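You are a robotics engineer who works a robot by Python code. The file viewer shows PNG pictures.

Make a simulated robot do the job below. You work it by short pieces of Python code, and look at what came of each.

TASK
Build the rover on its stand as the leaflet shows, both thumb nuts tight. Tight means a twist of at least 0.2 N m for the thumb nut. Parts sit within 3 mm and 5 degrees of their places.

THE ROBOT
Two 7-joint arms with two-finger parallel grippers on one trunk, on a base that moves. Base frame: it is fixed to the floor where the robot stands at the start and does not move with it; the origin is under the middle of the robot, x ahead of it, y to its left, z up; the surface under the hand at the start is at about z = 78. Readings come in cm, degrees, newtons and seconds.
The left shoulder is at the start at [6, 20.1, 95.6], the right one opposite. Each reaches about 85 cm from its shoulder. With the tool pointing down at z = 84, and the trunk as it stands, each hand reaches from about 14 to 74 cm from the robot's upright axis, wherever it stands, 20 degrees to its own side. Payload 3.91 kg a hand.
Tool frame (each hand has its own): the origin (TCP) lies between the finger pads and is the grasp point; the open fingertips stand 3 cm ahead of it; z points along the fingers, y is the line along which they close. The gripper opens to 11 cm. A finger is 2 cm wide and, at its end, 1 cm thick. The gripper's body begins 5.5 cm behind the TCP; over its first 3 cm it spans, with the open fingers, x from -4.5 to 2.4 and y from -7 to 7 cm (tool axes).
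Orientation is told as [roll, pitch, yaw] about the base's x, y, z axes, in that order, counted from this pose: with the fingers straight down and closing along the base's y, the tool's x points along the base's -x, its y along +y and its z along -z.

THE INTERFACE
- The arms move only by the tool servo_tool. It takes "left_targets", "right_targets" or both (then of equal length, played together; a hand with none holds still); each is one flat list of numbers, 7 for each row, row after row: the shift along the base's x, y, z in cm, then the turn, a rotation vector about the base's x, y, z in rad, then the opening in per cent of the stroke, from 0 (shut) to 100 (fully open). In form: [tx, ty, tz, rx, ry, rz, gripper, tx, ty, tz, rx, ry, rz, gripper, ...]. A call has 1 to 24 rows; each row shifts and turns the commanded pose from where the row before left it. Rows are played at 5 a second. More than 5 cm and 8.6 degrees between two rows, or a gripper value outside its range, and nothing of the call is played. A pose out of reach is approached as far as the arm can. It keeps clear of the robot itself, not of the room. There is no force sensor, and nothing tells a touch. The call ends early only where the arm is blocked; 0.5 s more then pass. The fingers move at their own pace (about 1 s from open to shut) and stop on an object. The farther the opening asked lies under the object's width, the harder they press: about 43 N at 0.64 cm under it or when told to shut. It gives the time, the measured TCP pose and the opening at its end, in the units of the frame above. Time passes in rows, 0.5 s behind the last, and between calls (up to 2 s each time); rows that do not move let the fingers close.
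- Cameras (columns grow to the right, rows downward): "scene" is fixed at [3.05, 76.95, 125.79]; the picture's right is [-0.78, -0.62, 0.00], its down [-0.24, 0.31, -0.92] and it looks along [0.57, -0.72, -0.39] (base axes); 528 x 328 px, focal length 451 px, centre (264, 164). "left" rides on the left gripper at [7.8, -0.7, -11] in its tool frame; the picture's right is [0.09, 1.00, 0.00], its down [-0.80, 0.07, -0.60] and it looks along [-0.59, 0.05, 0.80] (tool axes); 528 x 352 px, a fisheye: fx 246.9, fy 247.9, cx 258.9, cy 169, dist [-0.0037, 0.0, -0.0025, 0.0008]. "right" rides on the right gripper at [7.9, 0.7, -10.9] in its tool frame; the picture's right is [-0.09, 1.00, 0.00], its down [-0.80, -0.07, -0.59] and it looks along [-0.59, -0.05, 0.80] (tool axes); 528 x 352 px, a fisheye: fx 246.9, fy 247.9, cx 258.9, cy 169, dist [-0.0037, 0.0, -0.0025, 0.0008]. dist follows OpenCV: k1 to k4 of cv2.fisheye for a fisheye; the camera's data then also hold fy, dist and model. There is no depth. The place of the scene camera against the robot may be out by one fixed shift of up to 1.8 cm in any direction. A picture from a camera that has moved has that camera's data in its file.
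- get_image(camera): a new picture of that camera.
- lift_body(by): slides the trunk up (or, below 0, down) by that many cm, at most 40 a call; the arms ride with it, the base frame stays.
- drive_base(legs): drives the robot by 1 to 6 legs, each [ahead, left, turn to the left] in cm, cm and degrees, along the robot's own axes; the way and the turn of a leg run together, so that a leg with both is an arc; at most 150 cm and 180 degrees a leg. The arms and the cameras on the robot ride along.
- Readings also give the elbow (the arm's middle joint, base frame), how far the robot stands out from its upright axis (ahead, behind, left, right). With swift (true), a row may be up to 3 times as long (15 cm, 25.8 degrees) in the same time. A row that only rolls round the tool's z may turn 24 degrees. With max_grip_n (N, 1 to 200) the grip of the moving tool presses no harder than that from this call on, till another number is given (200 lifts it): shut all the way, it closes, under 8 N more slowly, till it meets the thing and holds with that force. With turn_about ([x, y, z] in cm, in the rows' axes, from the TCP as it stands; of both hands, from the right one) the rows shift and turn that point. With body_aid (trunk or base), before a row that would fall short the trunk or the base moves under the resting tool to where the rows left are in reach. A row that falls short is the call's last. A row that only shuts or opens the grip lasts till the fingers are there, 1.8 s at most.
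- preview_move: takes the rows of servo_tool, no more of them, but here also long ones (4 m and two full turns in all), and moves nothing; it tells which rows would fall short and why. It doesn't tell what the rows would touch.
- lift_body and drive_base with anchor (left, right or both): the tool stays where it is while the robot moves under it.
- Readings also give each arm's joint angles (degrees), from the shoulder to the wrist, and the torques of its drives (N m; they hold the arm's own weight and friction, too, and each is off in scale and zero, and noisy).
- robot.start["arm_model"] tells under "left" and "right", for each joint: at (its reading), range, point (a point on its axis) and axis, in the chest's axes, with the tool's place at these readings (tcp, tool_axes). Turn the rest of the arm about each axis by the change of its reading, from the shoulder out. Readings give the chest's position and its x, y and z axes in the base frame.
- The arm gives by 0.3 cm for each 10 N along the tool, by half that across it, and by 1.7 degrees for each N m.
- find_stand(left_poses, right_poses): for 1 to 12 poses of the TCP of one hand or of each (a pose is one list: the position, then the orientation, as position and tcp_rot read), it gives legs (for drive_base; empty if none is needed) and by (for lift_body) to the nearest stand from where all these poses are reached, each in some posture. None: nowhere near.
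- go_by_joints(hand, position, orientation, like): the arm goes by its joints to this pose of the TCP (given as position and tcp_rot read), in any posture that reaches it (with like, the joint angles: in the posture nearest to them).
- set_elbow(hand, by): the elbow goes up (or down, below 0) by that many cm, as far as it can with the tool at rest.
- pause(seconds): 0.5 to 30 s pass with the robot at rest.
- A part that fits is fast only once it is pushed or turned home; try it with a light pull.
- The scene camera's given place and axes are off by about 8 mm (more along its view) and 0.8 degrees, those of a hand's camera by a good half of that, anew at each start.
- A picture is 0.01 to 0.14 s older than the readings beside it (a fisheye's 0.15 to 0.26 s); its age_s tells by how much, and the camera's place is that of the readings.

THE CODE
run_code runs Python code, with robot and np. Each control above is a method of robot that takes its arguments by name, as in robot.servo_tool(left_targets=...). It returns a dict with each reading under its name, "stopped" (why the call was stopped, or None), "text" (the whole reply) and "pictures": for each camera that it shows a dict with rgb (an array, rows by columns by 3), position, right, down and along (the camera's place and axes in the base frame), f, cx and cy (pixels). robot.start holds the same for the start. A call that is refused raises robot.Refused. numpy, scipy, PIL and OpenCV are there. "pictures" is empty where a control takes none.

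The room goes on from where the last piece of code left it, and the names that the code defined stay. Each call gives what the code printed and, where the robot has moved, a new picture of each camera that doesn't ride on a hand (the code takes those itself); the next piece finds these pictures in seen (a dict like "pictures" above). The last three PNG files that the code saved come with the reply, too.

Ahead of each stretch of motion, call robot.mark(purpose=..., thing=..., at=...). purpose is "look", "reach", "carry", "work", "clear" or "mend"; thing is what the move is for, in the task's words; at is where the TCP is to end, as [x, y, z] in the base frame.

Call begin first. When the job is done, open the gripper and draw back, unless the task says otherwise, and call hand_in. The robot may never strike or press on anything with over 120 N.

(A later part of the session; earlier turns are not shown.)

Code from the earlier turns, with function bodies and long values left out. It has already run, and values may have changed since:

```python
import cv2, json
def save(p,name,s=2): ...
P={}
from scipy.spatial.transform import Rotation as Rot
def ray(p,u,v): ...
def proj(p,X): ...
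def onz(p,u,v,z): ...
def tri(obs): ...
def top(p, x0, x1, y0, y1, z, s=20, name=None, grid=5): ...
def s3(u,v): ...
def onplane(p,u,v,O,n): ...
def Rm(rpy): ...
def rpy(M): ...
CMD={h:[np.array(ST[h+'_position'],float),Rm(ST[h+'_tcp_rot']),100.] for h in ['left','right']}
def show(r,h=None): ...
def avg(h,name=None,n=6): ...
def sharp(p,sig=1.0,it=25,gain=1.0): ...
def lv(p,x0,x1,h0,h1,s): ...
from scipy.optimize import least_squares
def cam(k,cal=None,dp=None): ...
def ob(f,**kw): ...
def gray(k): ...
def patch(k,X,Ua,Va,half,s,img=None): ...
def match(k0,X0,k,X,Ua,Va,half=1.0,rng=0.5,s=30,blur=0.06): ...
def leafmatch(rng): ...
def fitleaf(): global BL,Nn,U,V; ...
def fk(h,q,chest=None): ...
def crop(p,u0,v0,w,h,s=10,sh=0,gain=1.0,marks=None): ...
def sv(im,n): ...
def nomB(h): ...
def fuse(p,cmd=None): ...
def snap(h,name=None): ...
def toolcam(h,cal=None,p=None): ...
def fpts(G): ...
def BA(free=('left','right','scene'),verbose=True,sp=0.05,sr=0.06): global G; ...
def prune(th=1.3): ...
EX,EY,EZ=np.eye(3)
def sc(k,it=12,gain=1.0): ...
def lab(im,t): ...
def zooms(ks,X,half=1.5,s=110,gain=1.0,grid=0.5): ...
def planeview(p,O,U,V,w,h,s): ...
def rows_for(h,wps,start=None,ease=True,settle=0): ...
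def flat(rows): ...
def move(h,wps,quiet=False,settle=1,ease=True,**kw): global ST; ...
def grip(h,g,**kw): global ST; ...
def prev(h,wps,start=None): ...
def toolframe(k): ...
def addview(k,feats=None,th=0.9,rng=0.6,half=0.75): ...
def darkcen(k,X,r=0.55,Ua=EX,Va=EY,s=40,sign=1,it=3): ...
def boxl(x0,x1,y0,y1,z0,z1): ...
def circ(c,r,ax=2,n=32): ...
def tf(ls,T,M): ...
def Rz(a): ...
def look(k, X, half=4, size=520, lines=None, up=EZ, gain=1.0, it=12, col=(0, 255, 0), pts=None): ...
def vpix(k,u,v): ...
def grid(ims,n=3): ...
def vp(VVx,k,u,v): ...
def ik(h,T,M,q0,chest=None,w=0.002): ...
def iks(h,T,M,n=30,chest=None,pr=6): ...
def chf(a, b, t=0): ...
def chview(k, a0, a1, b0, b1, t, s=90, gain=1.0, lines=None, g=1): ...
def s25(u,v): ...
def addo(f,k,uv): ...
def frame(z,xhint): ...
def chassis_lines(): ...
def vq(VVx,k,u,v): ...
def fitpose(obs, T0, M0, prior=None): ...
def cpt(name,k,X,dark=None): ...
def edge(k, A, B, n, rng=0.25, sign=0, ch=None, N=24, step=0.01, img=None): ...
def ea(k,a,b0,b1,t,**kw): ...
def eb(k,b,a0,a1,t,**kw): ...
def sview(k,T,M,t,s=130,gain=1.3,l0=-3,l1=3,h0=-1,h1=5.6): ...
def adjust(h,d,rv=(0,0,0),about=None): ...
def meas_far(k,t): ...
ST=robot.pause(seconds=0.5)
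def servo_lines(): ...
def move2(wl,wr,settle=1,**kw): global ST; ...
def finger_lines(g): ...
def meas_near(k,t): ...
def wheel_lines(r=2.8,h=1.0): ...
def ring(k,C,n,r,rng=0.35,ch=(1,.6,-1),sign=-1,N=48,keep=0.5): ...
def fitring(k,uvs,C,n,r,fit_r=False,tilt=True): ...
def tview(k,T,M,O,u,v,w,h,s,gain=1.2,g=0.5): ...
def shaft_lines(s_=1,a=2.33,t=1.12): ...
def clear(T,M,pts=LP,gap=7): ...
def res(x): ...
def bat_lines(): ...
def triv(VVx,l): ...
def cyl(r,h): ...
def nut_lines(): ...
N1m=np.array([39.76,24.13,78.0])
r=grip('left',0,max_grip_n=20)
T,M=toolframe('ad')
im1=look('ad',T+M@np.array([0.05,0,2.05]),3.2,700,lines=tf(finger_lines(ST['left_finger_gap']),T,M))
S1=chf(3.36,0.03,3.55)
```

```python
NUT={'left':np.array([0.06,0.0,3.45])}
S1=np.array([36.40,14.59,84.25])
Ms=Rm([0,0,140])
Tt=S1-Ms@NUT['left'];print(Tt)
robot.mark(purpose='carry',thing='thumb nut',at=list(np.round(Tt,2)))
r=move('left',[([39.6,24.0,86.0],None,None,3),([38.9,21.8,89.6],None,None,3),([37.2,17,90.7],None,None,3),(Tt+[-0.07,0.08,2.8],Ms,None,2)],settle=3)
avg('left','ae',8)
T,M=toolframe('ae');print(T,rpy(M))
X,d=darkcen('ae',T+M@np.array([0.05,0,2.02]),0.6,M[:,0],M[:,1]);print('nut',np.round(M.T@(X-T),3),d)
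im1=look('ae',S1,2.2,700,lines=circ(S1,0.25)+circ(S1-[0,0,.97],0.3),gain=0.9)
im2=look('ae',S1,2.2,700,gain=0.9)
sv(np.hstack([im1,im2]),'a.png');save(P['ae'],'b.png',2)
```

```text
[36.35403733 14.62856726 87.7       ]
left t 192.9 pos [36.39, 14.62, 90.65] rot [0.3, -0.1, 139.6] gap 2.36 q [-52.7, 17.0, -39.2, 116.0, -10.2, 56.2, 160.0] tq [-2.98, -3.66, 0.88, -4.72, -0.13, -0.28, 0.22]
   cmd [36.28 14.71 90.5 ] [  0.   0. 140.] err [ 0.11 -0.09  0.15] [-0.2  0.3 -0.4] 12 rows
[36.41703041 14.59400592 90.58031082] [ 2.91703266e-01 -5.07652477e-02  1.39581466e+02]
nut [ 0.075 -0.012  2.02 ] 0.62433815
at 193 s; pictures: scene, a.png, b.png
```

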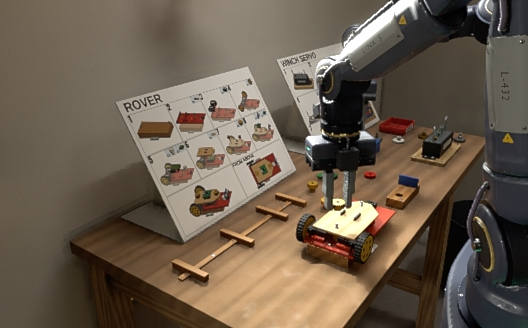

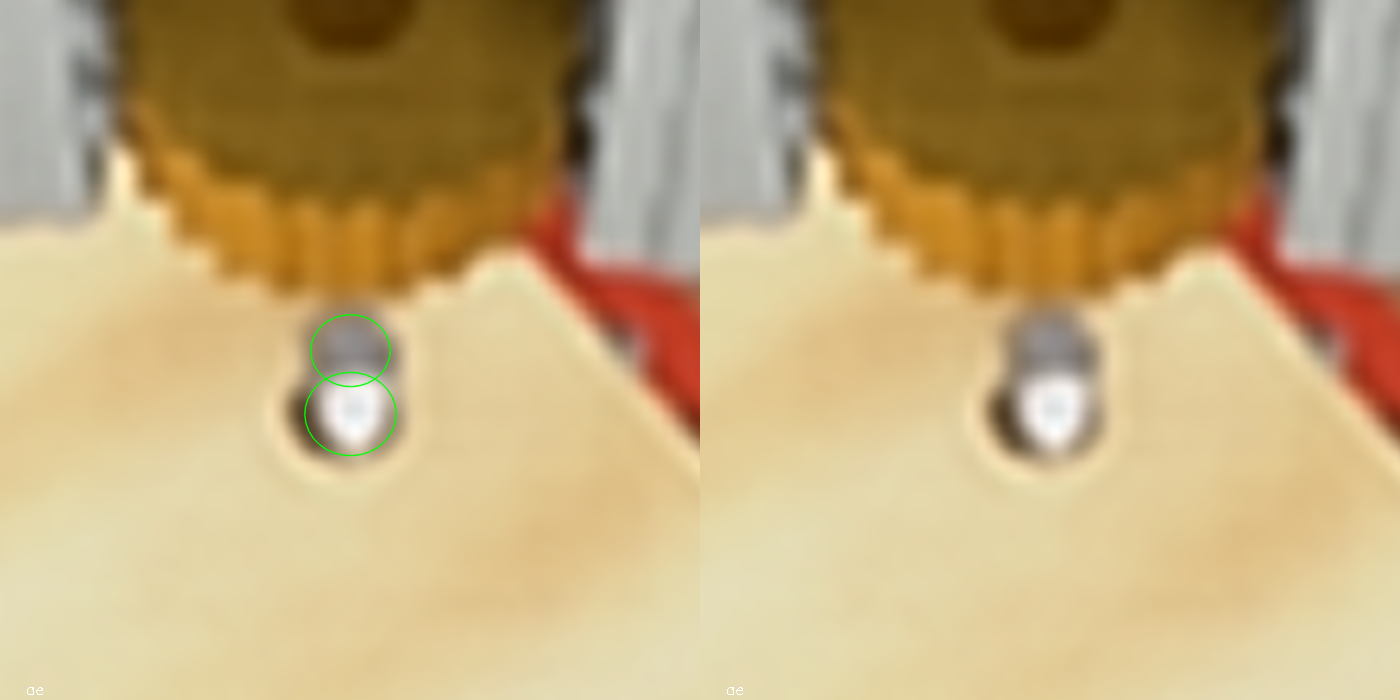

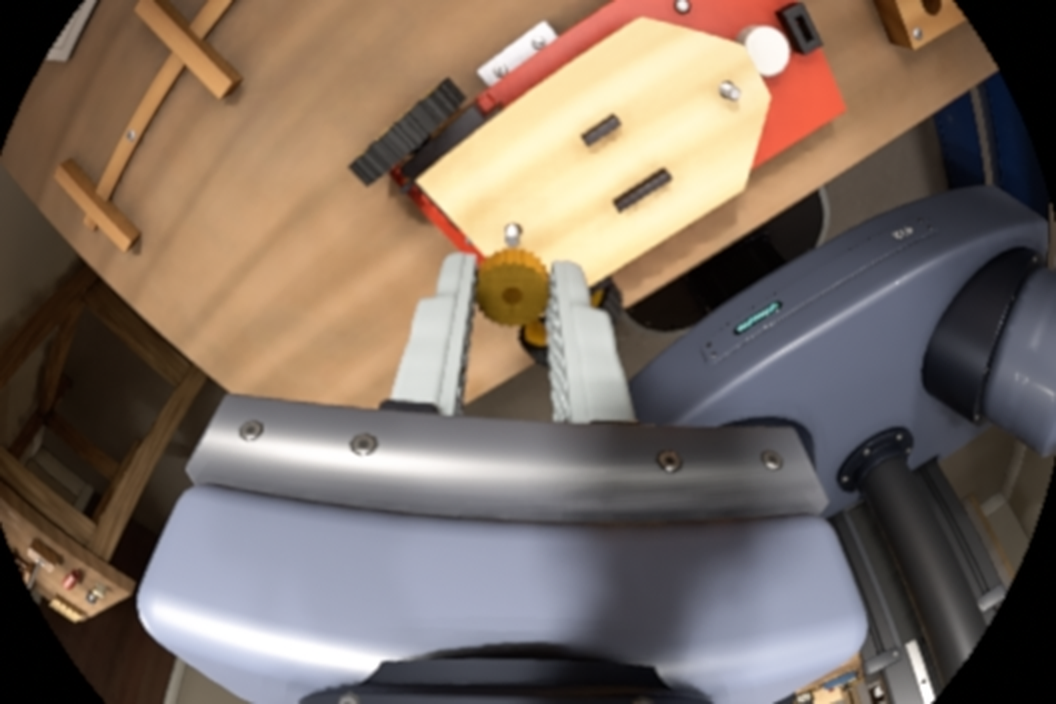

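```python
print('nut axis now',T+M@np.array([0.07,0,3.45]))
r=move('left',[([36.26,14.69,87.9],Rm([0,0,140.3]),None,1.2)],settle=3)
avg('left','af',8)
T,M=toolframe('af');print(T,rpy(M));print('nut bottom',T+M@np.array([0.07,0,3.45]))
def shift_between(k0,k1,X,half=1.5,s=30,mask=None):
    X=np.array(X,float)
    ims=[]
    for k in (k0,k1):
        c=cam(k);c=dict(c);c['rgb']=P[k]['f32'] if 'f32' in P[k] else P[k]['rgb'].astype(np.float32)
        a=np.arange(-half,half,1/s);A,B=np.meshgrid(a,a);W=X+A[...,None]*EX+B[...,None]*EY
        uv=proj(c,W.reshape(-1,3)).reshape(A.shape+(2,)).astype(np.float32)
        ims.append(cv2.remap(c['rgb'].astype(np.float32),uv[...,0],uv[...,1],cv2.INTER_CUBIC).mean(2))
    w=np.eye(2,3,dtype=np.float32)
    cc,w=cv2.findTransformECC(ims[0],ims[1],w,cv2.MOTION_TRANSLATION,(3,100,1e-6),None,5)
    return np.round(w[:,2]/s,3),round(cc,3)
for nm,X in [('short',chf(8.6,1.45,3.0)),('long',chf(8.6,-1.65,3.0)),('fstud',chf(13.85,0.05,3.0)),('corner',chf(1.2,4.4,2.55))]:
    try: print(nm,shift_between('ae','af',X))
    except Exception as e: print(nm,'fail')
save(P['af'],'b.png',2)
```

```text
nut axis now [36.45660798 14.53722983 87.13029487]
left t 194.4 pos [36.19, 14.56, 87.99] rot [-0.2, 0.0, 140.1] gap 2.36 q [-49.4, 19.9, -37.0, 118.7, -10.1, 50.3, 160.4] tq [-3.08, -4.15, 0.81, -4.42, -0.12, -0.26, 0.24]
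   cmd [36.26 14.69 87.9 ] [  0.    0.  140.3] err [-0.07 -0.13  0.09] [ 0.2 -0.1 -0.2] 7 rows
[36.28050297 14.50581123 88.02027016] [-1.72835461e-01  5.43803983e-02  1.40041169e+02]
nut bottom [36.34335206 14.46672878 84.57035384]
short (array([-0.057, -0.061], dtype=float32), 0.995)
long (array([-0.062, -0.061], dtype=float32), 0.994)
fstud (array([-0.061, -0.051], dtype=float32), 0.967)
corner (array([-0.088, -0.105], dtype=float32), 0.969)
at 194 s; pictures: scene, b.png
```

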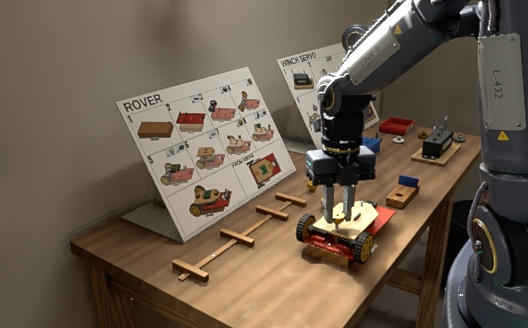

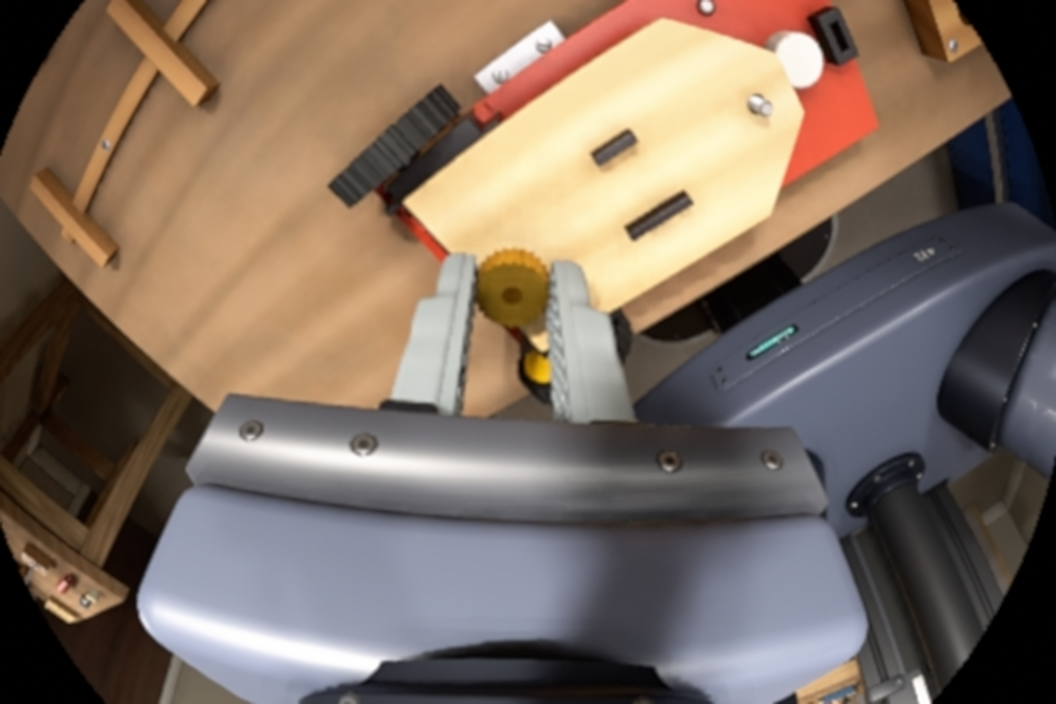

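```python
robot.mark(purpose='work',thing='thumb nut',at=[36.35,14.62,87.4])
r=move('left',[([36.27,14.75,87.3],None,None,0.3)],settle=3)
avg('left','ag',8)
T,M=toolframe('ag');print(T,rpy(M));print('nut bottom',T+M@np.array([0.07,0,3.45]))
def nutpos(k,z=2.02):
    T,M=toolframe(k);X,d=darkcen(k,T+M@np.array([0.05,0,z]),0.6,M[:,0],M[:,1]);return np.round(M.T@(X-T),3),round(d,2)
print('nut',nutpos('af'),nutpos('ag'))
def refs(k0,k1):
    for nm,X in [('short',chf(8.6,1.45,3.0)),('long',chf(8.6,-1.65,3.0)),('fstud',chf(13.85,0.05,3.0)),('corner',chf(1.2,4.4,2.55))]:
        try: print(nm,shift_between(k0,k1,X))
        except Exception as e: print(nm,'fail')
refs('ae','ag')
im1=look('ag',T+M@np.array([0.05,0,2.05]),3.2,600);im0=look('af',toolframe('af')[0]+M@np.array([0.05,0,2.05]),3.2,600)
sv(np.hstack([im0,im1]),'a.png')
```

```text
left t 195.7 pos [36.27, 14.63, 87.44] rot [-0.2, 0.0, 140.1] gap 2.36 q [-48.7, 20.5, -37.0, 119.0, -9.8, 49.2, 159.9] tq [-3.37, -4.43, 0.66, -4.51, -0.13, -0.36, 0.26]
   cmd [36.27 14.75 87.3 ] [  0.    0.  140.3] err [ 0.   -0.12  0.14] [ 0.2 -0.1 -0.2] 6 rows
[36.33255303 14.62289865 87.42871019] [-1.46624588e-01  6.05535033e-03  1.40112020e+02]
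nut bottom [36.3922056  14.58454897 83.9787289 ]
nut (array([ 0.082, -0.018,  2.02 ]), np.float32(0.62)) (array([ 0.085, -0.019,  2.02 ]), np.float32(0.61))
short (array([-0.011, -0.05 ], dtype=float32), 0.976)
long (array([-0.016, -0.039], dtype=float32), 0.971)
fstud (array([-0.003, -0.034], dtype=float32), 0.946)
corner (array([-0.042, -0.09 ], dtype=float32), 0.962)
at 196 s; pictures: scene, a.png
```

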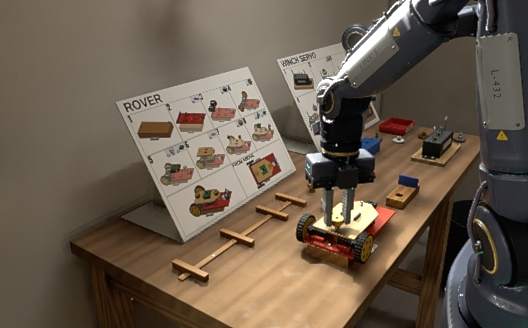

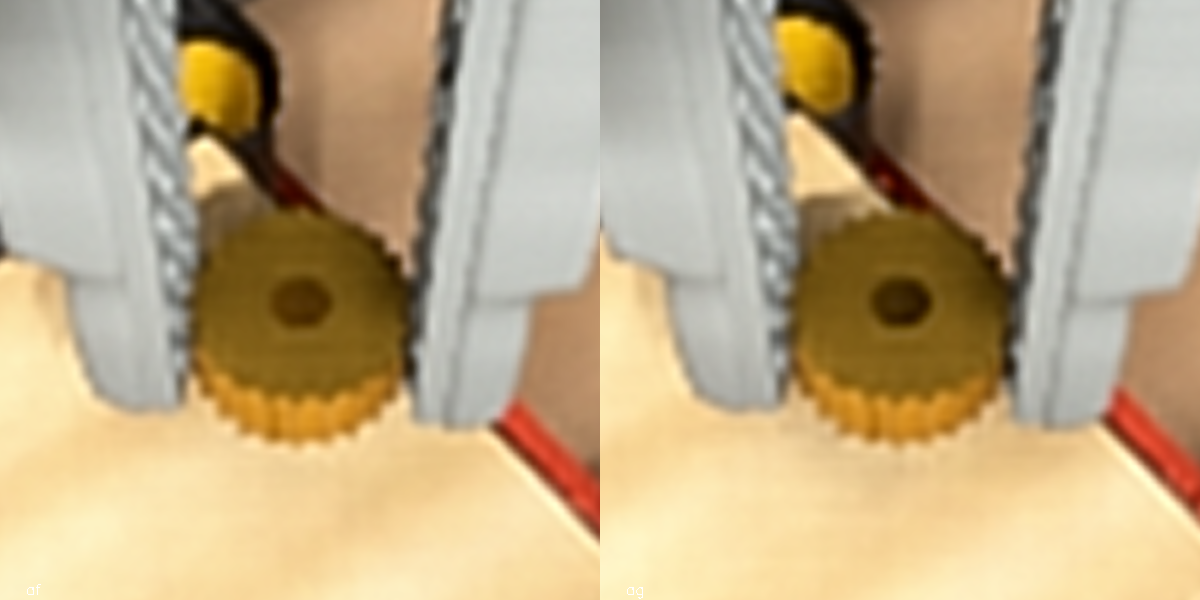

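```python
r=move('left',[([36.27,14.73,86.95],None,None,0.2)],settle=2)
avg('left','ah',8)
T,M=toolframe('ah');print(T,rpy(M));print('nut bottom',T+M@np.array([0.07,0,3.45]))
print('nut',nutpos('ah'));refs('ae','ah')
```

```text
left t 196.6 pos [36.31, 14.76, 87.33] rot [-0.2, -0.1, 140.1] gap 2.36 q [-48.4, 21.0, -36.9, 119.2, -9.6, 48.8, 159.7] tq [-4.12, -3.49, 1.46, -4.6, 0.25, -0.7, 0.26]
   cmd [36.27 14.73 86.95] [  0.    0.  140.3] err [0.04 0.03 0.38] [ 0.2 -0.1 -0.2] 4 rows
[36.36779562 14.70682436 87.29101454] [-1.13920811e-01 -9.83059643e-02  1.40113564e+02]
nut bottom [36.42136454 14.67099506 83.84090633]
nut (array([ 0.082, -0.015,  2.02 ]), np.float32(0.62))
short (array([0.019, 0.026], dtype=float32), 0.994)
long (array([-0.004,  0.041], dtype=float32), 0.984)
fstud (array([-0.001, -0.   ], dtype=float32), 0.951)
corner (array([0.027, 0.035], dtype=float32), 0.971)
at 197 s; pictures: scene
```

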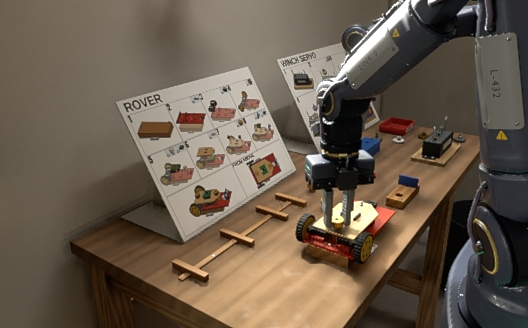

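```python
def screw(h,deg,dz,off=(0,0,0),step=20,g=None,settle=1,**kw):
    """turn about the vertical through the tool point off; deg<0 = clockwise from above"""
    global ST
    p,M,g0=CMD[h];g=g0 if g is None else g
    off=np.array(off,float);c=p+M@off;n=int(np.ceil(abs(deg)/step-1e-9));rows=[];pp,MM=p,M
    for i in range(1,n+1):
        R=Rot.from_rotvec([0,0,np.radians(deg*i/n)]).as_matrix();N=R@M;q=c-N@off+EZ*dz*i/n
        rows.append(list(q-pp)+[0,0,np.radians(deg/n),g]);pp,MM=q,N
    rows+=[[0,0,0,0,0,0,g]]*settle
    r=robot.servo_tool(**{h+'_targets':flat(rows)},**kw);ST=r
    CMD[h]=[pp,MM,g];show(r,h)
    print('   cmd',np.round(pp,2),np.round(rpy(MM),1),'err',np.round(r[h+'_position']-pp,2),np.round(np.degrees(Rot.from_matrix(Rm(r[h+'_tcp_rot'])@MM.T).as_rotvec()),1))
    if r['stopped']: print(r['text'])
    return r
try:
    r=screw('left',-160,-0.05,off=(0.07,0,0))
except robot.Refused as e:
    print('REFUSED',e)
```

```text
left t 198.6 pos [36.38, 14.47, 87.17] rot [0.2, -0.1, -19.6] gap 2.36 q [-21.8, 17.8, -5.2, 119.0, -23.1, 51.4, 13.0] tq [-3.2, -4.5, 2.37, -3.68, 0.1, -0.75, 0.16]
   cmd [36.39 14.66 86.9 ] [  0.    0.  -19.7] err [-0.01 -0.19  0.27] [ 0.2 -0.2  0.1]
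at 199 s; pictures: scene
```

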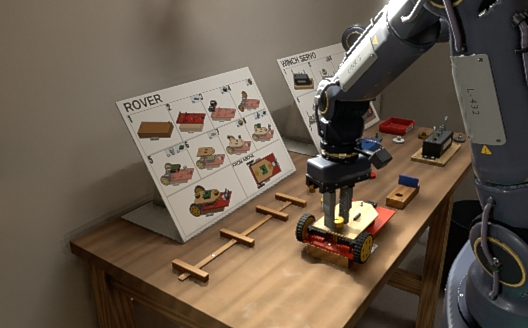

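```python
avg('left','ai',6)
T,M=toolframe('ai');print(T,rpy(M));print('nut bottom',T+M@np.array([0.07,0,3.45]));print('nut',nutpos('ai'))
print([l for l in ST['text'].split('\n') if 'allow' in l])
r=screw('left',-160,-0.08,off=(0.07,0,0))
avg('left','aj',6)
T,M=toolframe('aj');print(T,rpy(M));print('nut bottom',T+M@np.array([0.07,0,3.45]));print('nut',nutpos('aj'))
print([l for l in ST['text'].split('\n') if 'allow' in l])
ims=[]
for k in ['ah','ai','aj']:
    T,M=toolframe(k);ims.append(tview(k,T,M,[2,-2,2.02],[0,1,0],[-1,0,0],4,4,120,1.0,1))
sv(np.hstack(ims),'a.png')
```

```text
[36.48770748 14.48218947 87.17435282] [  0.21803261  -0.11708371 -19.67849501]
nut bottom [36.43285503 14.51574913 83.72424195]
nut (array([ 0.094, -0.003,  2.02 ]), np.float32(0.58))
["left joints allow a turn about the tool's z of: [200.0, -240.0]"]
left t 200.6 pos [36.27, 14.54, 87.14] rot [0.0, -0.1, -179.7] gap 2.36 q [1.7, 18.7, 22.1, 119.2, -32.0, 55.0, -138.7] tq [-3.42, -5.71, 3.32, -3.7, 0.13, -1.04, 0.18]
   cmd [36.25 14.68 86.82] [   0.     0.  -179.7] err [ 0.02 -0.14  0.32] [-0.   0.1 -0. ]
[36.34978447 14.53527134 87.11965974] [-7.53250525e-03 -6.90738121e-02 -1.79773340e+02]
nut bottom [36.41562291 14.53598536 83.66957788]
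nut (array([0.08 , 0.034, 2.02 ]), np.float32(0.59))
["left joints allow a turn about the tool's z of: [40.0, -360.0]"]
at 201 s; pictures: scene, a.png
```

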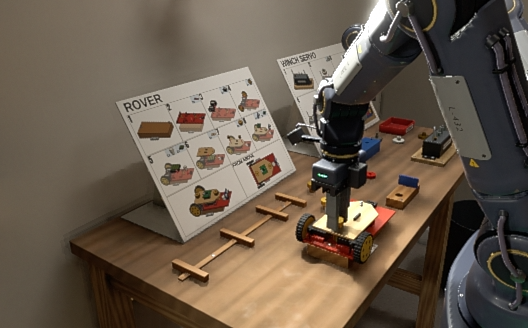

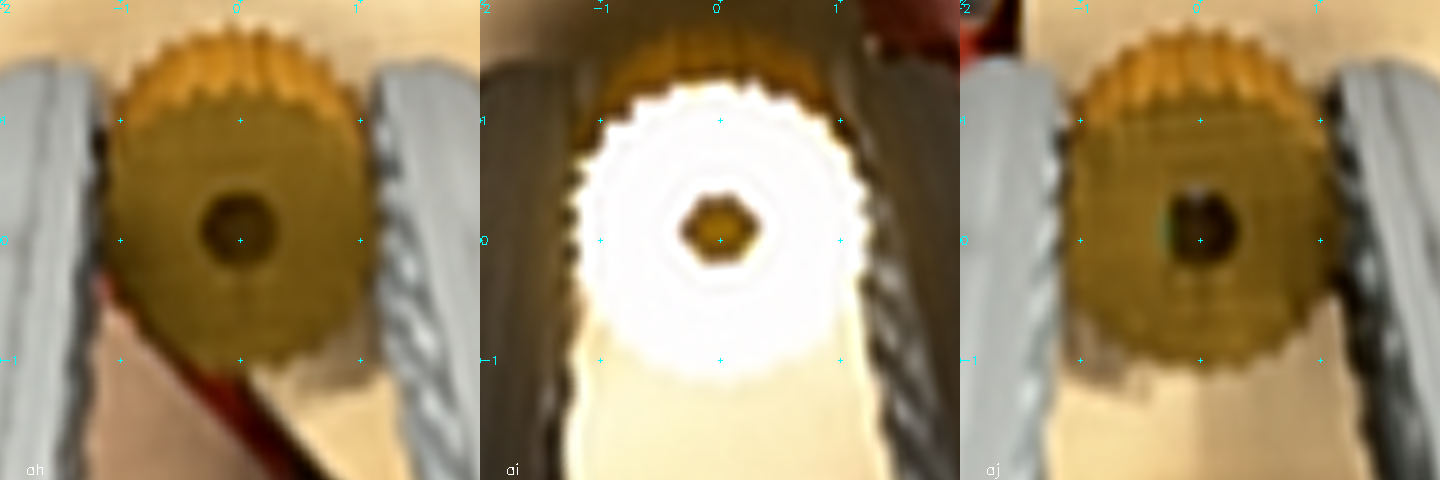

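```python
r=grip('left',31)
r=screw('left',360,0.18,off=(0.07,0,0),step=22.5,settle=1)
avg('left','ak',6)
T,M=toolframe('ak');print(T,rpy(M));print('nut',nutpos('ak'))
sv(tview('ak',T,M,[2.5,-2.5,2.02],[0,1,0],[-1,0,0],5,5,120,1.0,1),'a.png')
```

```text
left t 201.4 pos [36.3, 14.47, 87.08] rot [0.0, -0.2, -179.7] gap 3.35 q [1.6, 19.0, 22.0, 119.3, -32.2, 54.8, -138.5] tq [-3.55, -7.83, 2.36, -3.64, -0.16, -0.3, 0.27]
left t 205.8 pos [36.45, 14.5, 86.97] rot [-0.2, -0.1, 179.9] gap 3.35 q [-71.5, 36.6, -70.2, 119.2, 18.3, 50.2, 172.8] tq [-2.99, -4.75, -1.3, -4.19, -0.19, -0.3, 0.23]
   cmd [36.25 14.68 87.  ] [   0.     0.  -179.7] err [ 0.2  -0.18 -0.03] [ 0.2  0.1 -0.4]
[36.39331246 14.50193915 86.9828071 ] [-2.33692597e-01 -6.14934762e-02  1.79860608e+02]
nut (array([ 0.054, -0.045,  2.02 ]), np.float32(0.62))
at 206 s; pictures: scene, a.png
```

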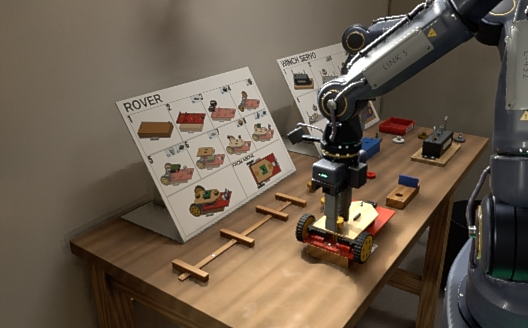

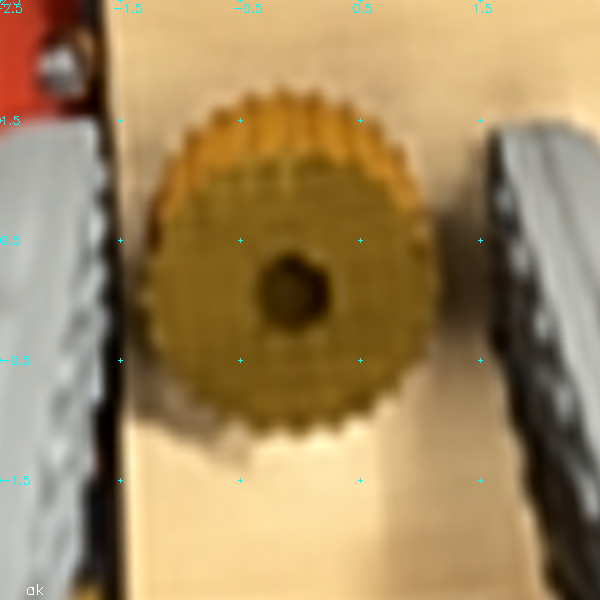

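```python
r=grip('left',0,max_grip_n=20)
def nutview(k,z=1.9,w=4,s=100):
    T,M=toolframe(k);return tview(k,T,M,[w/2,-w/2,z],[0,1,0],[-1,0,0],w,w,s,1.0,1)
avg('left','al',4)
r=screw('left',-180,-0.09,off=(0.07,0,0),step=22.5)
avg('left','am',4)
if abs(r['left_joint torques'][6]-0.2)<0.15:
    r=screw('left',-180,-0.09,off=(0.07,0,0),step=22.5)
avg('left','an',4)
sv(np.hstack([nutview(k) for k in ['al','am','an']]),'a.png')
for k in ['al','am','an']: print(k,toolframe(k)[0],nutpos(k,1.9))
```

```text
left t 207.2 pos [36.24, 14.68, 87.11] rot [0.0, 0.1, 179.9] gap 2.39 q [-71.4, 36.3, -70.2, 119.3, 18.4, 49.9, 172.5] tq [-3.64, -4.53, -1.07, -3.17, 0.05, -0.13, 0.25]
left t 209.3 pos [36.39, 14.65, 87.05] rot [0.0, -0.3, -0.2] gap 2.39 q [-41.0, 19.6, -28.2, 119.2, -13.7, 48.8, 23.1] tq [-2.43, -4.71, 0.51, -4.17, -0.57, -0.34, 0.24]
   cmd [36.39 14.69 86.91] [0.  0.  0.3] err [-0.   -0.04  0.14] [ 0.  -0.3 -0.5]
left t 211.3 pos [36.39, 14.59, 87.03] rot [0.0, -0.1, -179.9] gap 2.39 q [-12.7, 17.9, 5.0, 119.3, -26.5, 52.4, -144.2] tq [-2.52, -6.28, 1.52, -4.07, -0.31, -0.24, 0.21]
   cmd [36.25 14.68 86.82] [   0.     0.  -179.7] err [ 0.14 -0.09  0.21] [-0.   0.1 -0.2]
al [36.35507618 14.62114133 87.08248205] (array([0.091, 0.015, 1.9  ]), np.float32(0.63))
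am [36.47248476 14.62275988 87.03993991] (array([ 0.08 , -0.008,  1.9  ]), np.float32(0.57))
an [36.39925608 14.5206949  87.01403327] (array([0.093, 0.02 , 1.9  ]), np.float32(0.62))
at 211 s; pictures: scene, a.png
```

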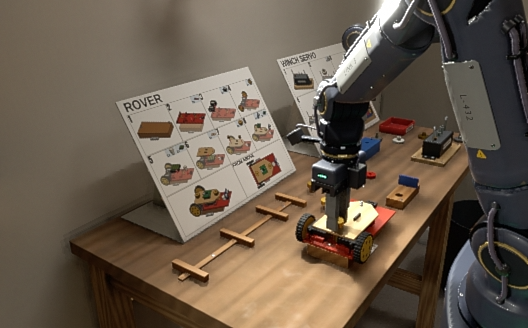

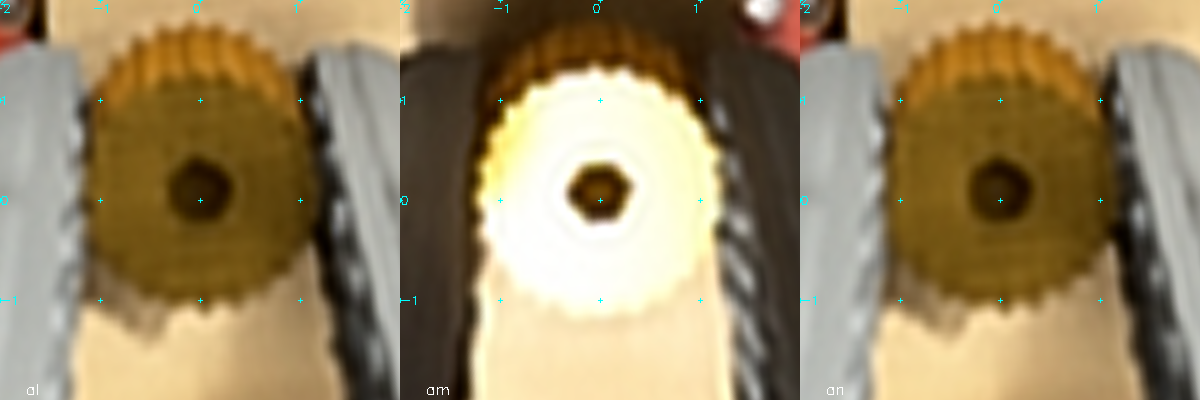

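```python
def relpose(k0,k1,pts,half=0.9,s=20):
    """pose correction of picture k1 so that patches round pts (3D) agree with k0"""
    a=np.arange(-half,half,1/s);A,B=np.meshgrid(a,a)
    from scipy.ndimage import gaussian_filter as G
    def samp(k,W,dp=None):
        c=cam(k,dp=dp);uv=proj(c,W.reshape(-1,3)).reshape(W.shape[:-1]+(2,))
        from scipy.ndimage import map_coordinates as mc
        g=mc(IM[k],[uv[...,1],uv[...,0]],order=1,mode='nearest');g=g-g.mean();return g/(g.std()+1e-6)
    IM={k:G(P[k]['f32'].mean(2),0.6) for k in (k0,k1)}
    Ws=[np.array(X)+A[...,None]*EX+B[...,None]*EY for X in pts];R0=[samp(k0,W) for W in Ws]
    def res(x): return np.concatenate([(samp(k1,W,x)-r0).ravel() for W,r0 in zip(Ws,R0)]+[x[3:]/0.05])
    s_=least_squares(res,np.zeros(6),loss='soft_l1',f_scale=0.3,x_scale=[.1,.1,.1,.3,.3,.3],diff_step=None)
    return s_.x,np.sqrt(np.mean(s_.fun**2))
pts=[chf(7.9,1.45,3),chf(9.3,1.45,3),chf(7.4,-1.65,3),chf(9.8,-1.65,3),chf(13.85,0.05,3),chf(1.2,4.4,2.55),chf(1.2,-4.4,2.55),chf(12.2,4.4,2.55),chf(12.2,-4.4,2.55)]
for k in ['aj','ak','al','an']:
    c=cam(k);print(k,[tuple(np.round(proj(c,p)).astype(int)) for p in pts])
save(P['an'],'b.png',2)
```

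```text
aj [(np.int64(323), np.int64(123)), (np.int64(342), np.int64(124)), (np.int64(309), np.int64(160)), (np.int64(339), np.int64(161)), (np.int64(391), np.int64(146)), (np.int64(224), np.int64(72)), (np.int64(226), np.int64(182)), (np.int64(386), np.int64(88)), (np.int64(356), np.int64(186))]
ak [(np.int64(323), np.int64(124)), (np.int64(342), np.int64(125)), (np.int64(309), np.int64(161)), (np.int64(339), np.int64(163)), (np.int64(392), np.int64(147)), (np.int64(223), np.int64(74)), (np.int64(226), np.int64(183)), (np.int64(386), np.int64(89)), (np.int64(356), np.int64(187))]
al [(np.int64(324), np.int64(123)), (np.int64(343), np.int64(124)), (np.int64(310), np.int64(160)), (np.int64(340), np.int64(162)), (np.int64(392), np.int64(146)), (np.int64(225), np.int64(73)), (np.int64(227), np.int64(183)), (np.int64(387), np.int64(88)), (np.int64(357), np.int64(186))]
an [(np.int64(323), np.int64(124)), (np.int64(342), np.int64(126)), (np.int64(309), np.int64(161)), (np.int64(339), np.int64(163)), (np.int64(391), np.int64(147)), (np.int64(223), np.int64(74)), (np.int64(226), np.int64(183)), (np.int64(386), np.int64(89)), (np.int64(356), np.int64(187))]
at 211 s; pictures: b.png
```

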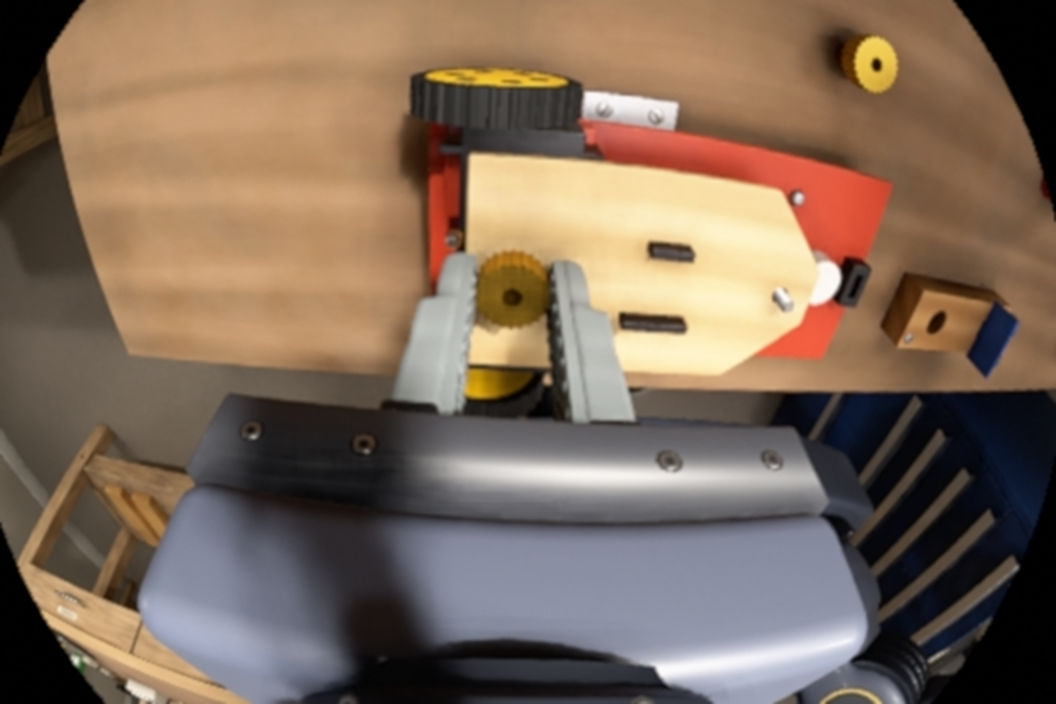

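```python
pts=[chf(7.9,1.45,3),chf(9.3,1.45,3),chf(7.4,-1.65,3),chf(9.8,-1.65,3),chf(13.85,0.05,3),chf(1.6,4.4,2.55),chf(12.2,4.4,2.55),chf(12.2,-4.4,2.55),chf(19.2,0,0.9),chf(8,6.9,0)]
for k in ['aj','ak','an']:
    x,e=relpose('al',k,pts);print(k,np.round(x,3),round(e,3),'tool',toolframe(k)[0]+x[:3],'al',toolframe('al')[0])
pts2=[chf(7.9,1.45,3),chf(9.3,1.45,3),chf(7.4,-1.65,3),chf(9.8,-1.65,3),chf(13.85,0.05,3),chf(1.6,4.4,2.55),chf(12.2,4.4,2.55),chf(12.2,-4.4,2.55)]
for k in ['ag','ah','aj','al','an']:
    x,e=relpose('af',k,pts2);print(k,np.round(x,3),round(e,3),'tool',toolframe(k)[0]+x[:3])
```

```text
aj [ 0.29  -0.008 -0.076  0.087 -0.004  0.111] 0.61 tool [36.63937435 14.52718905 87.04327059] al [36.35507618 14.62114133 87.08248205]
ak [-0.066  0.03   0.086  0.008 -0.001  0.001] 0.185 tool [36.32752753 14.5320914  87.06839597] al [36.35507618 14.62114133 87.08248205]
an [ 0.062  0.068 -0.049  0.061  0.002  0.104] 0.232 tool [36.46079697 14.58890849 86.96515617] al [36.35507618 14.62114133 87.08248205]
ag [-0.043 -0.008 -0.    -0.003  0.012 -0.003] 0.107 tool [36.28984226 14.61477949 87.42829963]
ah [-0.102 -0.079 -0.086 -0.015  0.002  0.014] 0.125 tool [36.26607991 14.62738258 87.20551306]
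aj [ 0.167 -0.003 -0.054  0.067 -0.007  0.06 ] 0.718 tool [36.51716849 14.53216473 87.06587596]
al [-0.063 -0.047  0.016 -0.034  0.042  0.001] 0.457 tool [36.29223199 14.57401626 87.09845954]
an [-0.001  0.004 -0.003 -0.006  0.001  0.004] 0.509 tool [36.3985618  14.52471559 87.01054182]
at 211 s; pictures: none, as the robot has not moved
```

```python
def stroke(h,nm,dz_back,dz,off,g_open=31,fn=20,idle=0.22,parts=2,total=360):
    grip(h,g_open)
    screw(h,total,dz_back,off=off,step=22.5,settle=0)
    grip(h,0,max_grip_n=fn)
    avg(h,nm+'0',4)
    for i in range(parts):
        r=screw(h,-total/parts,dz/parts,off=off,step=22.5)
        avg(h,nm+str(i+1),4)
        if r['stopped'] or abs(r[h+'_joint torques'][6]-idle)>0.15:
            print('torque rose');return i+1
    return parts
n=stroke('left','b',0.03,-0.1,(0.07,0,0))
ks=['b%d'%i for i in range(n+1)]
sv(np.hstack([nutview(k) for k in ks]),'a.png')
for k in ks: print(k,toolframe(k)[0],nutpos(k,1.9))
for k in ks[::2]:
    x,e=relpose('al',k,pts);print(k,np.round(x,3),round(e,3),'tool',toolframe(k)[0]+x[:3])
```

```text
left t 212.1 pos [36.21, 14.5, 86.98] rot [0.0, -0.2, -179.9] gap 3.35 q [-12.8, 17.9, 5.0, 119.4, -26.5, 52.3, -144.2] tq [-3.32, -6.25, 1.99, -4.1, -0.14, -0.24, 0.25]
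left t 215.8 pos [36.24, 14.5, 87.01] rot [0.2, -0.3, -179.6] gap 3.35 q [-74.8, 45.8, -79.5, 119.2, 31.3, 54.5, 160.6] tq [-3.22, -6.05, -2.4, -3.88, -0.18, -0.27, 0.28]
   cmd [36.25 14.68 86.85] [   0.     0.  -179.7] err [-0.01 -0.18  0.16] [-0.2  0.3  0.1]
left t 217.2 pos [36.22, 14.51, 87.02] rot [-0.1, 0.0, -179.9] gap 2.34 q [-74.9, 45.9, -79.6, 119.3, 31.2, 54.4, 160.4] tq [-2.92, -5.33, -2.92, -3.77, -0.05, -0.61, 0.22]
left t 219.2 pos [36.54, 14.7, 87.04] rot [0.2, 0.1, 0.0] gap 2.34 q [-45.6, 21.0, -33.8, 119.0, -11.0, 48.4, 20.9] tq [-2.75, -4.69, 1.13, -3.36, 0.14, -0.14, 0.19]
   cmd [36.39 14.69 86.8 ] [0.  0.  0.3] err [0.15 0.01 0.24] [ 0.2  0.1 -0.3]
left t 221.1 pos [36.32, 14.63, 86.88] rot [0.2, 0.2, -180.0] gap 2.34 q [-14.8, 17.7, 2.4, 119.5, -25.5, 51.5, -145.4] tq [-2.3, -5.44, 1.62, -3.13, -0.3, -0.37, 0.2]
   cmd [36.25 14.68 86.75] [   0.     0.  -179.7] err [ 0.07 -0.05  0.13] [-0.2 -0.2 -0.3]
b0 [36.29799721 14.48944633 86.99613949] (array([0.136, 0.007, 1.9  ]), np.float32(0.64))
b1 [36.55024401 14.62048778 87.04443551] (array([ 0.135, -0.004,  1.9  ]), np.float32(0.58))
b2 [36.38266123 14.59058867 86.85345303] (array([0.134, 0.011, 1.9  ]), np.float32(0.63))
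b0 [ 0.002  0.126 -0.04   0.028  0.001  0.003] 0.1 tool [36.29962484 14.61579225 86.95568514]
b2 [ 0.401  0.017 -0.092  0.073 -0.021  0.016] 0.776 tool [36.78376518 14.6073913  86.76150023]
at 221 s; pictures: scene, a.png
```

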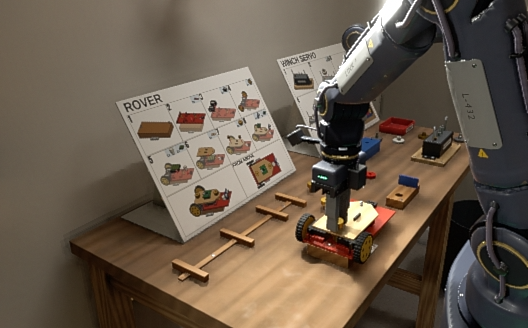

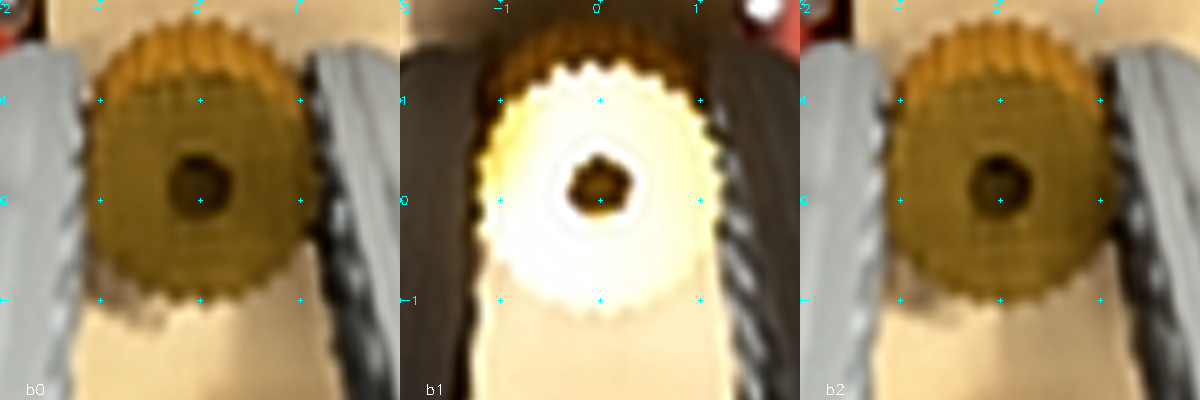

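```python
sv(np.vstack([chview(k,-1,21,-6,8,2.8,50,1.0,g=2) for k in ['b0','b2']]),'a.png')
```

```text
at 221 s; pictures: a.png
```

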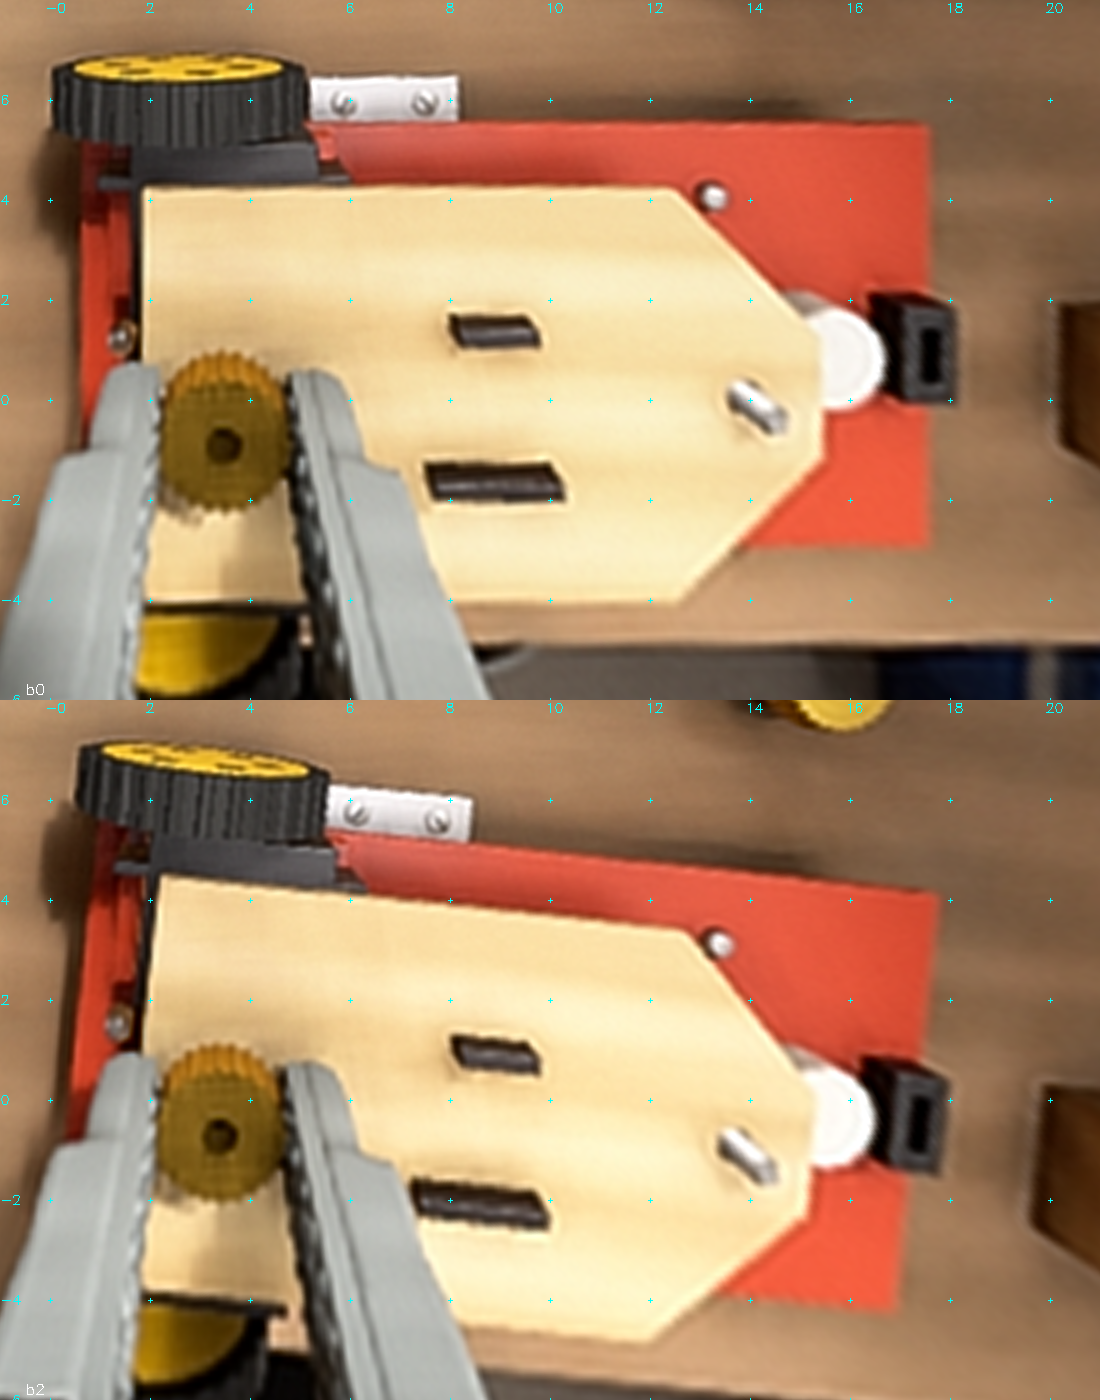

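```python
avg('left','b3',4)
x,e=relpose('al','b3',pts);print(np.round(x,3),round(e,3),'tool',toolframe('b3')[0]+x[:3])
if e<0.3:
    n=stroke('left','c',0.03,-0.1,(0.07,0,0))
    ks=['c%d'%i for i in range(n+1)]
    sv(np.hstack([nutview(k) for k in ks]),'a.png')
    for k in ks: print(k,toolframe(k)[0],nutpos(k,1.9))
```

```text
[ 0.35  -0.021 -0.185 -0.005 -0.101  0.022] 0.78 tool [36.73283478 14.56910573 86.66881557]
at 221 s; pictures: none, as the robot has not moved
```

```python
print(P['b3'].get('age_s'))
ST=robot.pause(seconds=0.5);show(ST,'left')
avg('left','b3',4)
x,e=relpose('al','b3',pts);print(np.round(x,3),round(e,3),'tool',toolframe('b3')[0]+x[:3])
sv(np.vstack([chview(k,-1,21,-6,8,2.8,40,1.0,g=2) for k in ['b3']]),'a.png')
```

```text
0.2
left t 221.6 pos [36.32, 14.63, 86.88] rot [0.2, 0.1, 180.0] gap 2.34 q [-14.8, 17.7, 2.4, 119.5, -25.5, 51.5, -145.4] tq [-2.5, -5.47, 1.36, -3.39, -0.29, -0.29, 0.21]
[-0.057  0.041  0.001  0.017  0.011  0.01 ] 0.084 tool [36.32565257 14.62770651 86.85783252]
at 222 s; pictures: scene, a.png
```

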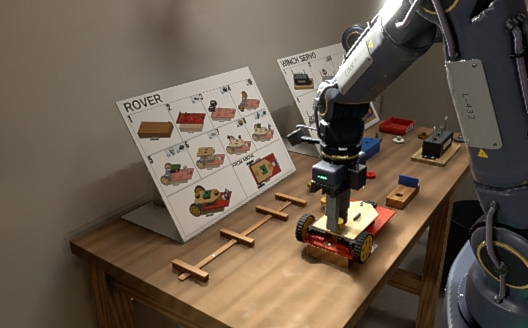

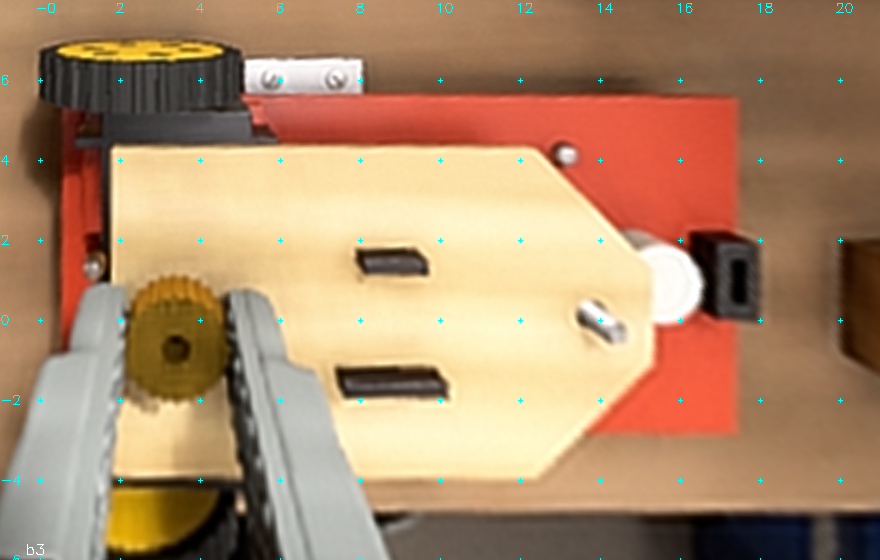

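```python
n=stroke('left','c',0.0,-0.1,(0.07,0,0))
ks=['c%d'%i for i in range(n+1)]
sv(np.hstack([nutview(k) for k in ks]),'a.png')
for k in ks: print(k,toolframe(k)[0],nutpos(k,1.9))
```

```text
left t 222.6 pos [36.26, 14.78, 86.71] rot [0.2, 0.0, 179.9] gap 3.34 q [-14.7, 17.9, 2.2, 119.6, -25.6, 51.3, -145.5] tq [-3.58, -6.72, 1.81, -4.1, -0.12, -0.31, 0.27]
left t 226.3 pos [36.31, 14.53, 86.74] rot [0.0, 0.1, -179.4] gap 3.34 q [-75.3, 47.6, -80.8, 119.5, 33.4, 54.9, 158.8] tq [-2.68, -5.91, -2.46, -3.56, -0.22, -0.38, 0.21]
   cmd [36.25 14.68 86.75] [   0.     0.  -179.7] err [ 0.06 -0.15 -0.01] [ 0.  -0.1  0.3]
left t 227.6 pos [36.3, 14.55, 86.75] rot [-0.2, 0.0, 179.9] gap 2.35 q [-75.2, 47.5, -80.7, 119.5, 33.2, 54.9, 158.4] tq [-3.26, -5.97, -3.29, -4.05, -0.04, -0.53, 0.2]
left t 229.6 pos [36.58, 14.62, 86.74] rot [0.3, -0.1, 0.0] gap 2.35 q [-46.6, 21.4, -35.1, 119.2, -10.3, 47.9, 20.3] tq [-2.73, -4.3, 0.77, -3.24, 0.0, -0.04, 0.2]
   cmd [36.39 14.69 86.7 ] [0.  0.  0.3] err [ 0.19 -0.07  0.04] [ 0.3 -0.1 -0.3]
left t 231.6 pos [36.21, 14.65, 86.69] rot [0.2, -0.1, 180.0] gap 2.35 q [-17.3, 17.9, -0.7, 119.5, -24.4, 51.1, -146.5] tq [-2.6, -6.43, 1.66, -4.02, -0.54, -0.3, 0.17]
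   cmd [36.25 14.68 86.65] [   0.     0.  -179.7] err [-0.04 -0.03  0.04] [-0.2  0.1 -0.3]
c0 [36.31565366 14.4976565  86.7834415 ] (array([0.092, 0.019, 1.9  ]), np.float32(0.64))
c1 [36.5561027  14.55943513 86.75628626] (array([ 0.079, -0.002,  1.9  ]), np.float32(0.58))
c2 [36.3319276  14.55433442 86.65675334] (array([0.027, 0.058, 1.9  ]), np.float32(0.56))
at 232 s; pictures: scene, a.png
```

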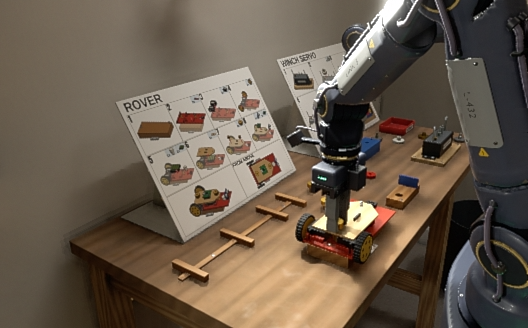

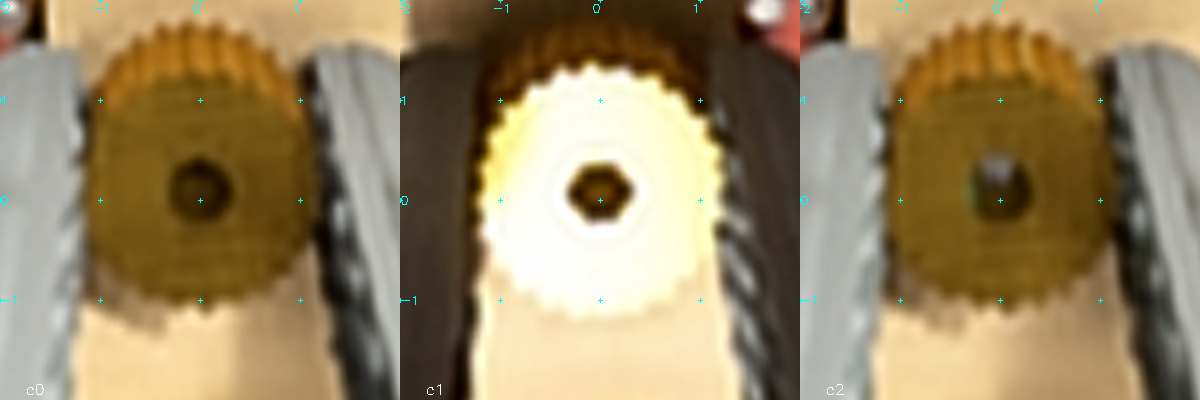

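```python
n=stroke('left','d',0.04,-0.1,(0.07,0,0),parts=4)
ks=['d%d'%i for i in range(n+1)]
sv(np.hstack([nutview(k,s=75) for k in ks]),'a.png')
for k in ks: print(k,toolframe(k)[0],nutpos(k,1.9))
```

```text
left t 232.4 pos [36.3, 14.75, 86.66] rot [0.2, -0.2, 180.0] gap 3.38 q [-17.2, 18.0, -0.7, 119.5, -24.4, 51.0, -146.6] tq [-3.35, -6.42, 2.02, -4.01, -0.12, -0.26, 0.25]
left t 236.1 pos [36.35, 14.54, 86.55] rot [-0.2, -0.1, -179.5] gap 3.38 q [-74.7, 47.6, -80.2, 119.4, 33.3, 54.8, 159.0] tq [-3.13, -5.79, -2.49, -3.73, -0.17, -0.3, 0.24]
   cmd [36.25 14.68 86.69] [   0.     0.  -179.7] err [ 0.1  -0.14 -0.14] [0.2 0.1 0.2]
left t 237.3 pos [36.32, 14.55, 86.55] rot [0.0, -0.2, -179.9] gap 2.33 q [-74.8, 47.4, -80.2, 119.5, 33.2, 54.7, 158.7] tq [-3.98, -5.36, -2.59, -3.82, -0.03, -0.15, 0.22]
left t 238.5 pos [36.42, 14.77, 86.57] rot [0.0, -0.3, 90.5] gap 2.34 q [-64.5, 30.1, -59.3, 119.4, 7.4, 47.4, 93.5] tq [-2.72, -4.21, -0.85, -3.83, -0.38, -0.47, 0.03]
   cmd [36.32 14.76 86.67] [ 0.   0.  90.3] err [ 0.1   0.01 -0.1 ] [0.3 0.  0.2]
torque rose
d0 [36.35499223 14.55176974 86.58120366] (array([-0.091,  0.039,  1.9  ]), np.float32(0.56))
d1 [36.4466623  14.75901781 86.53899235] (array([-0.131, -0.002,  1.9  ]), np.float32(0.55))
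at 239 s; pictures: scene, a.png
```

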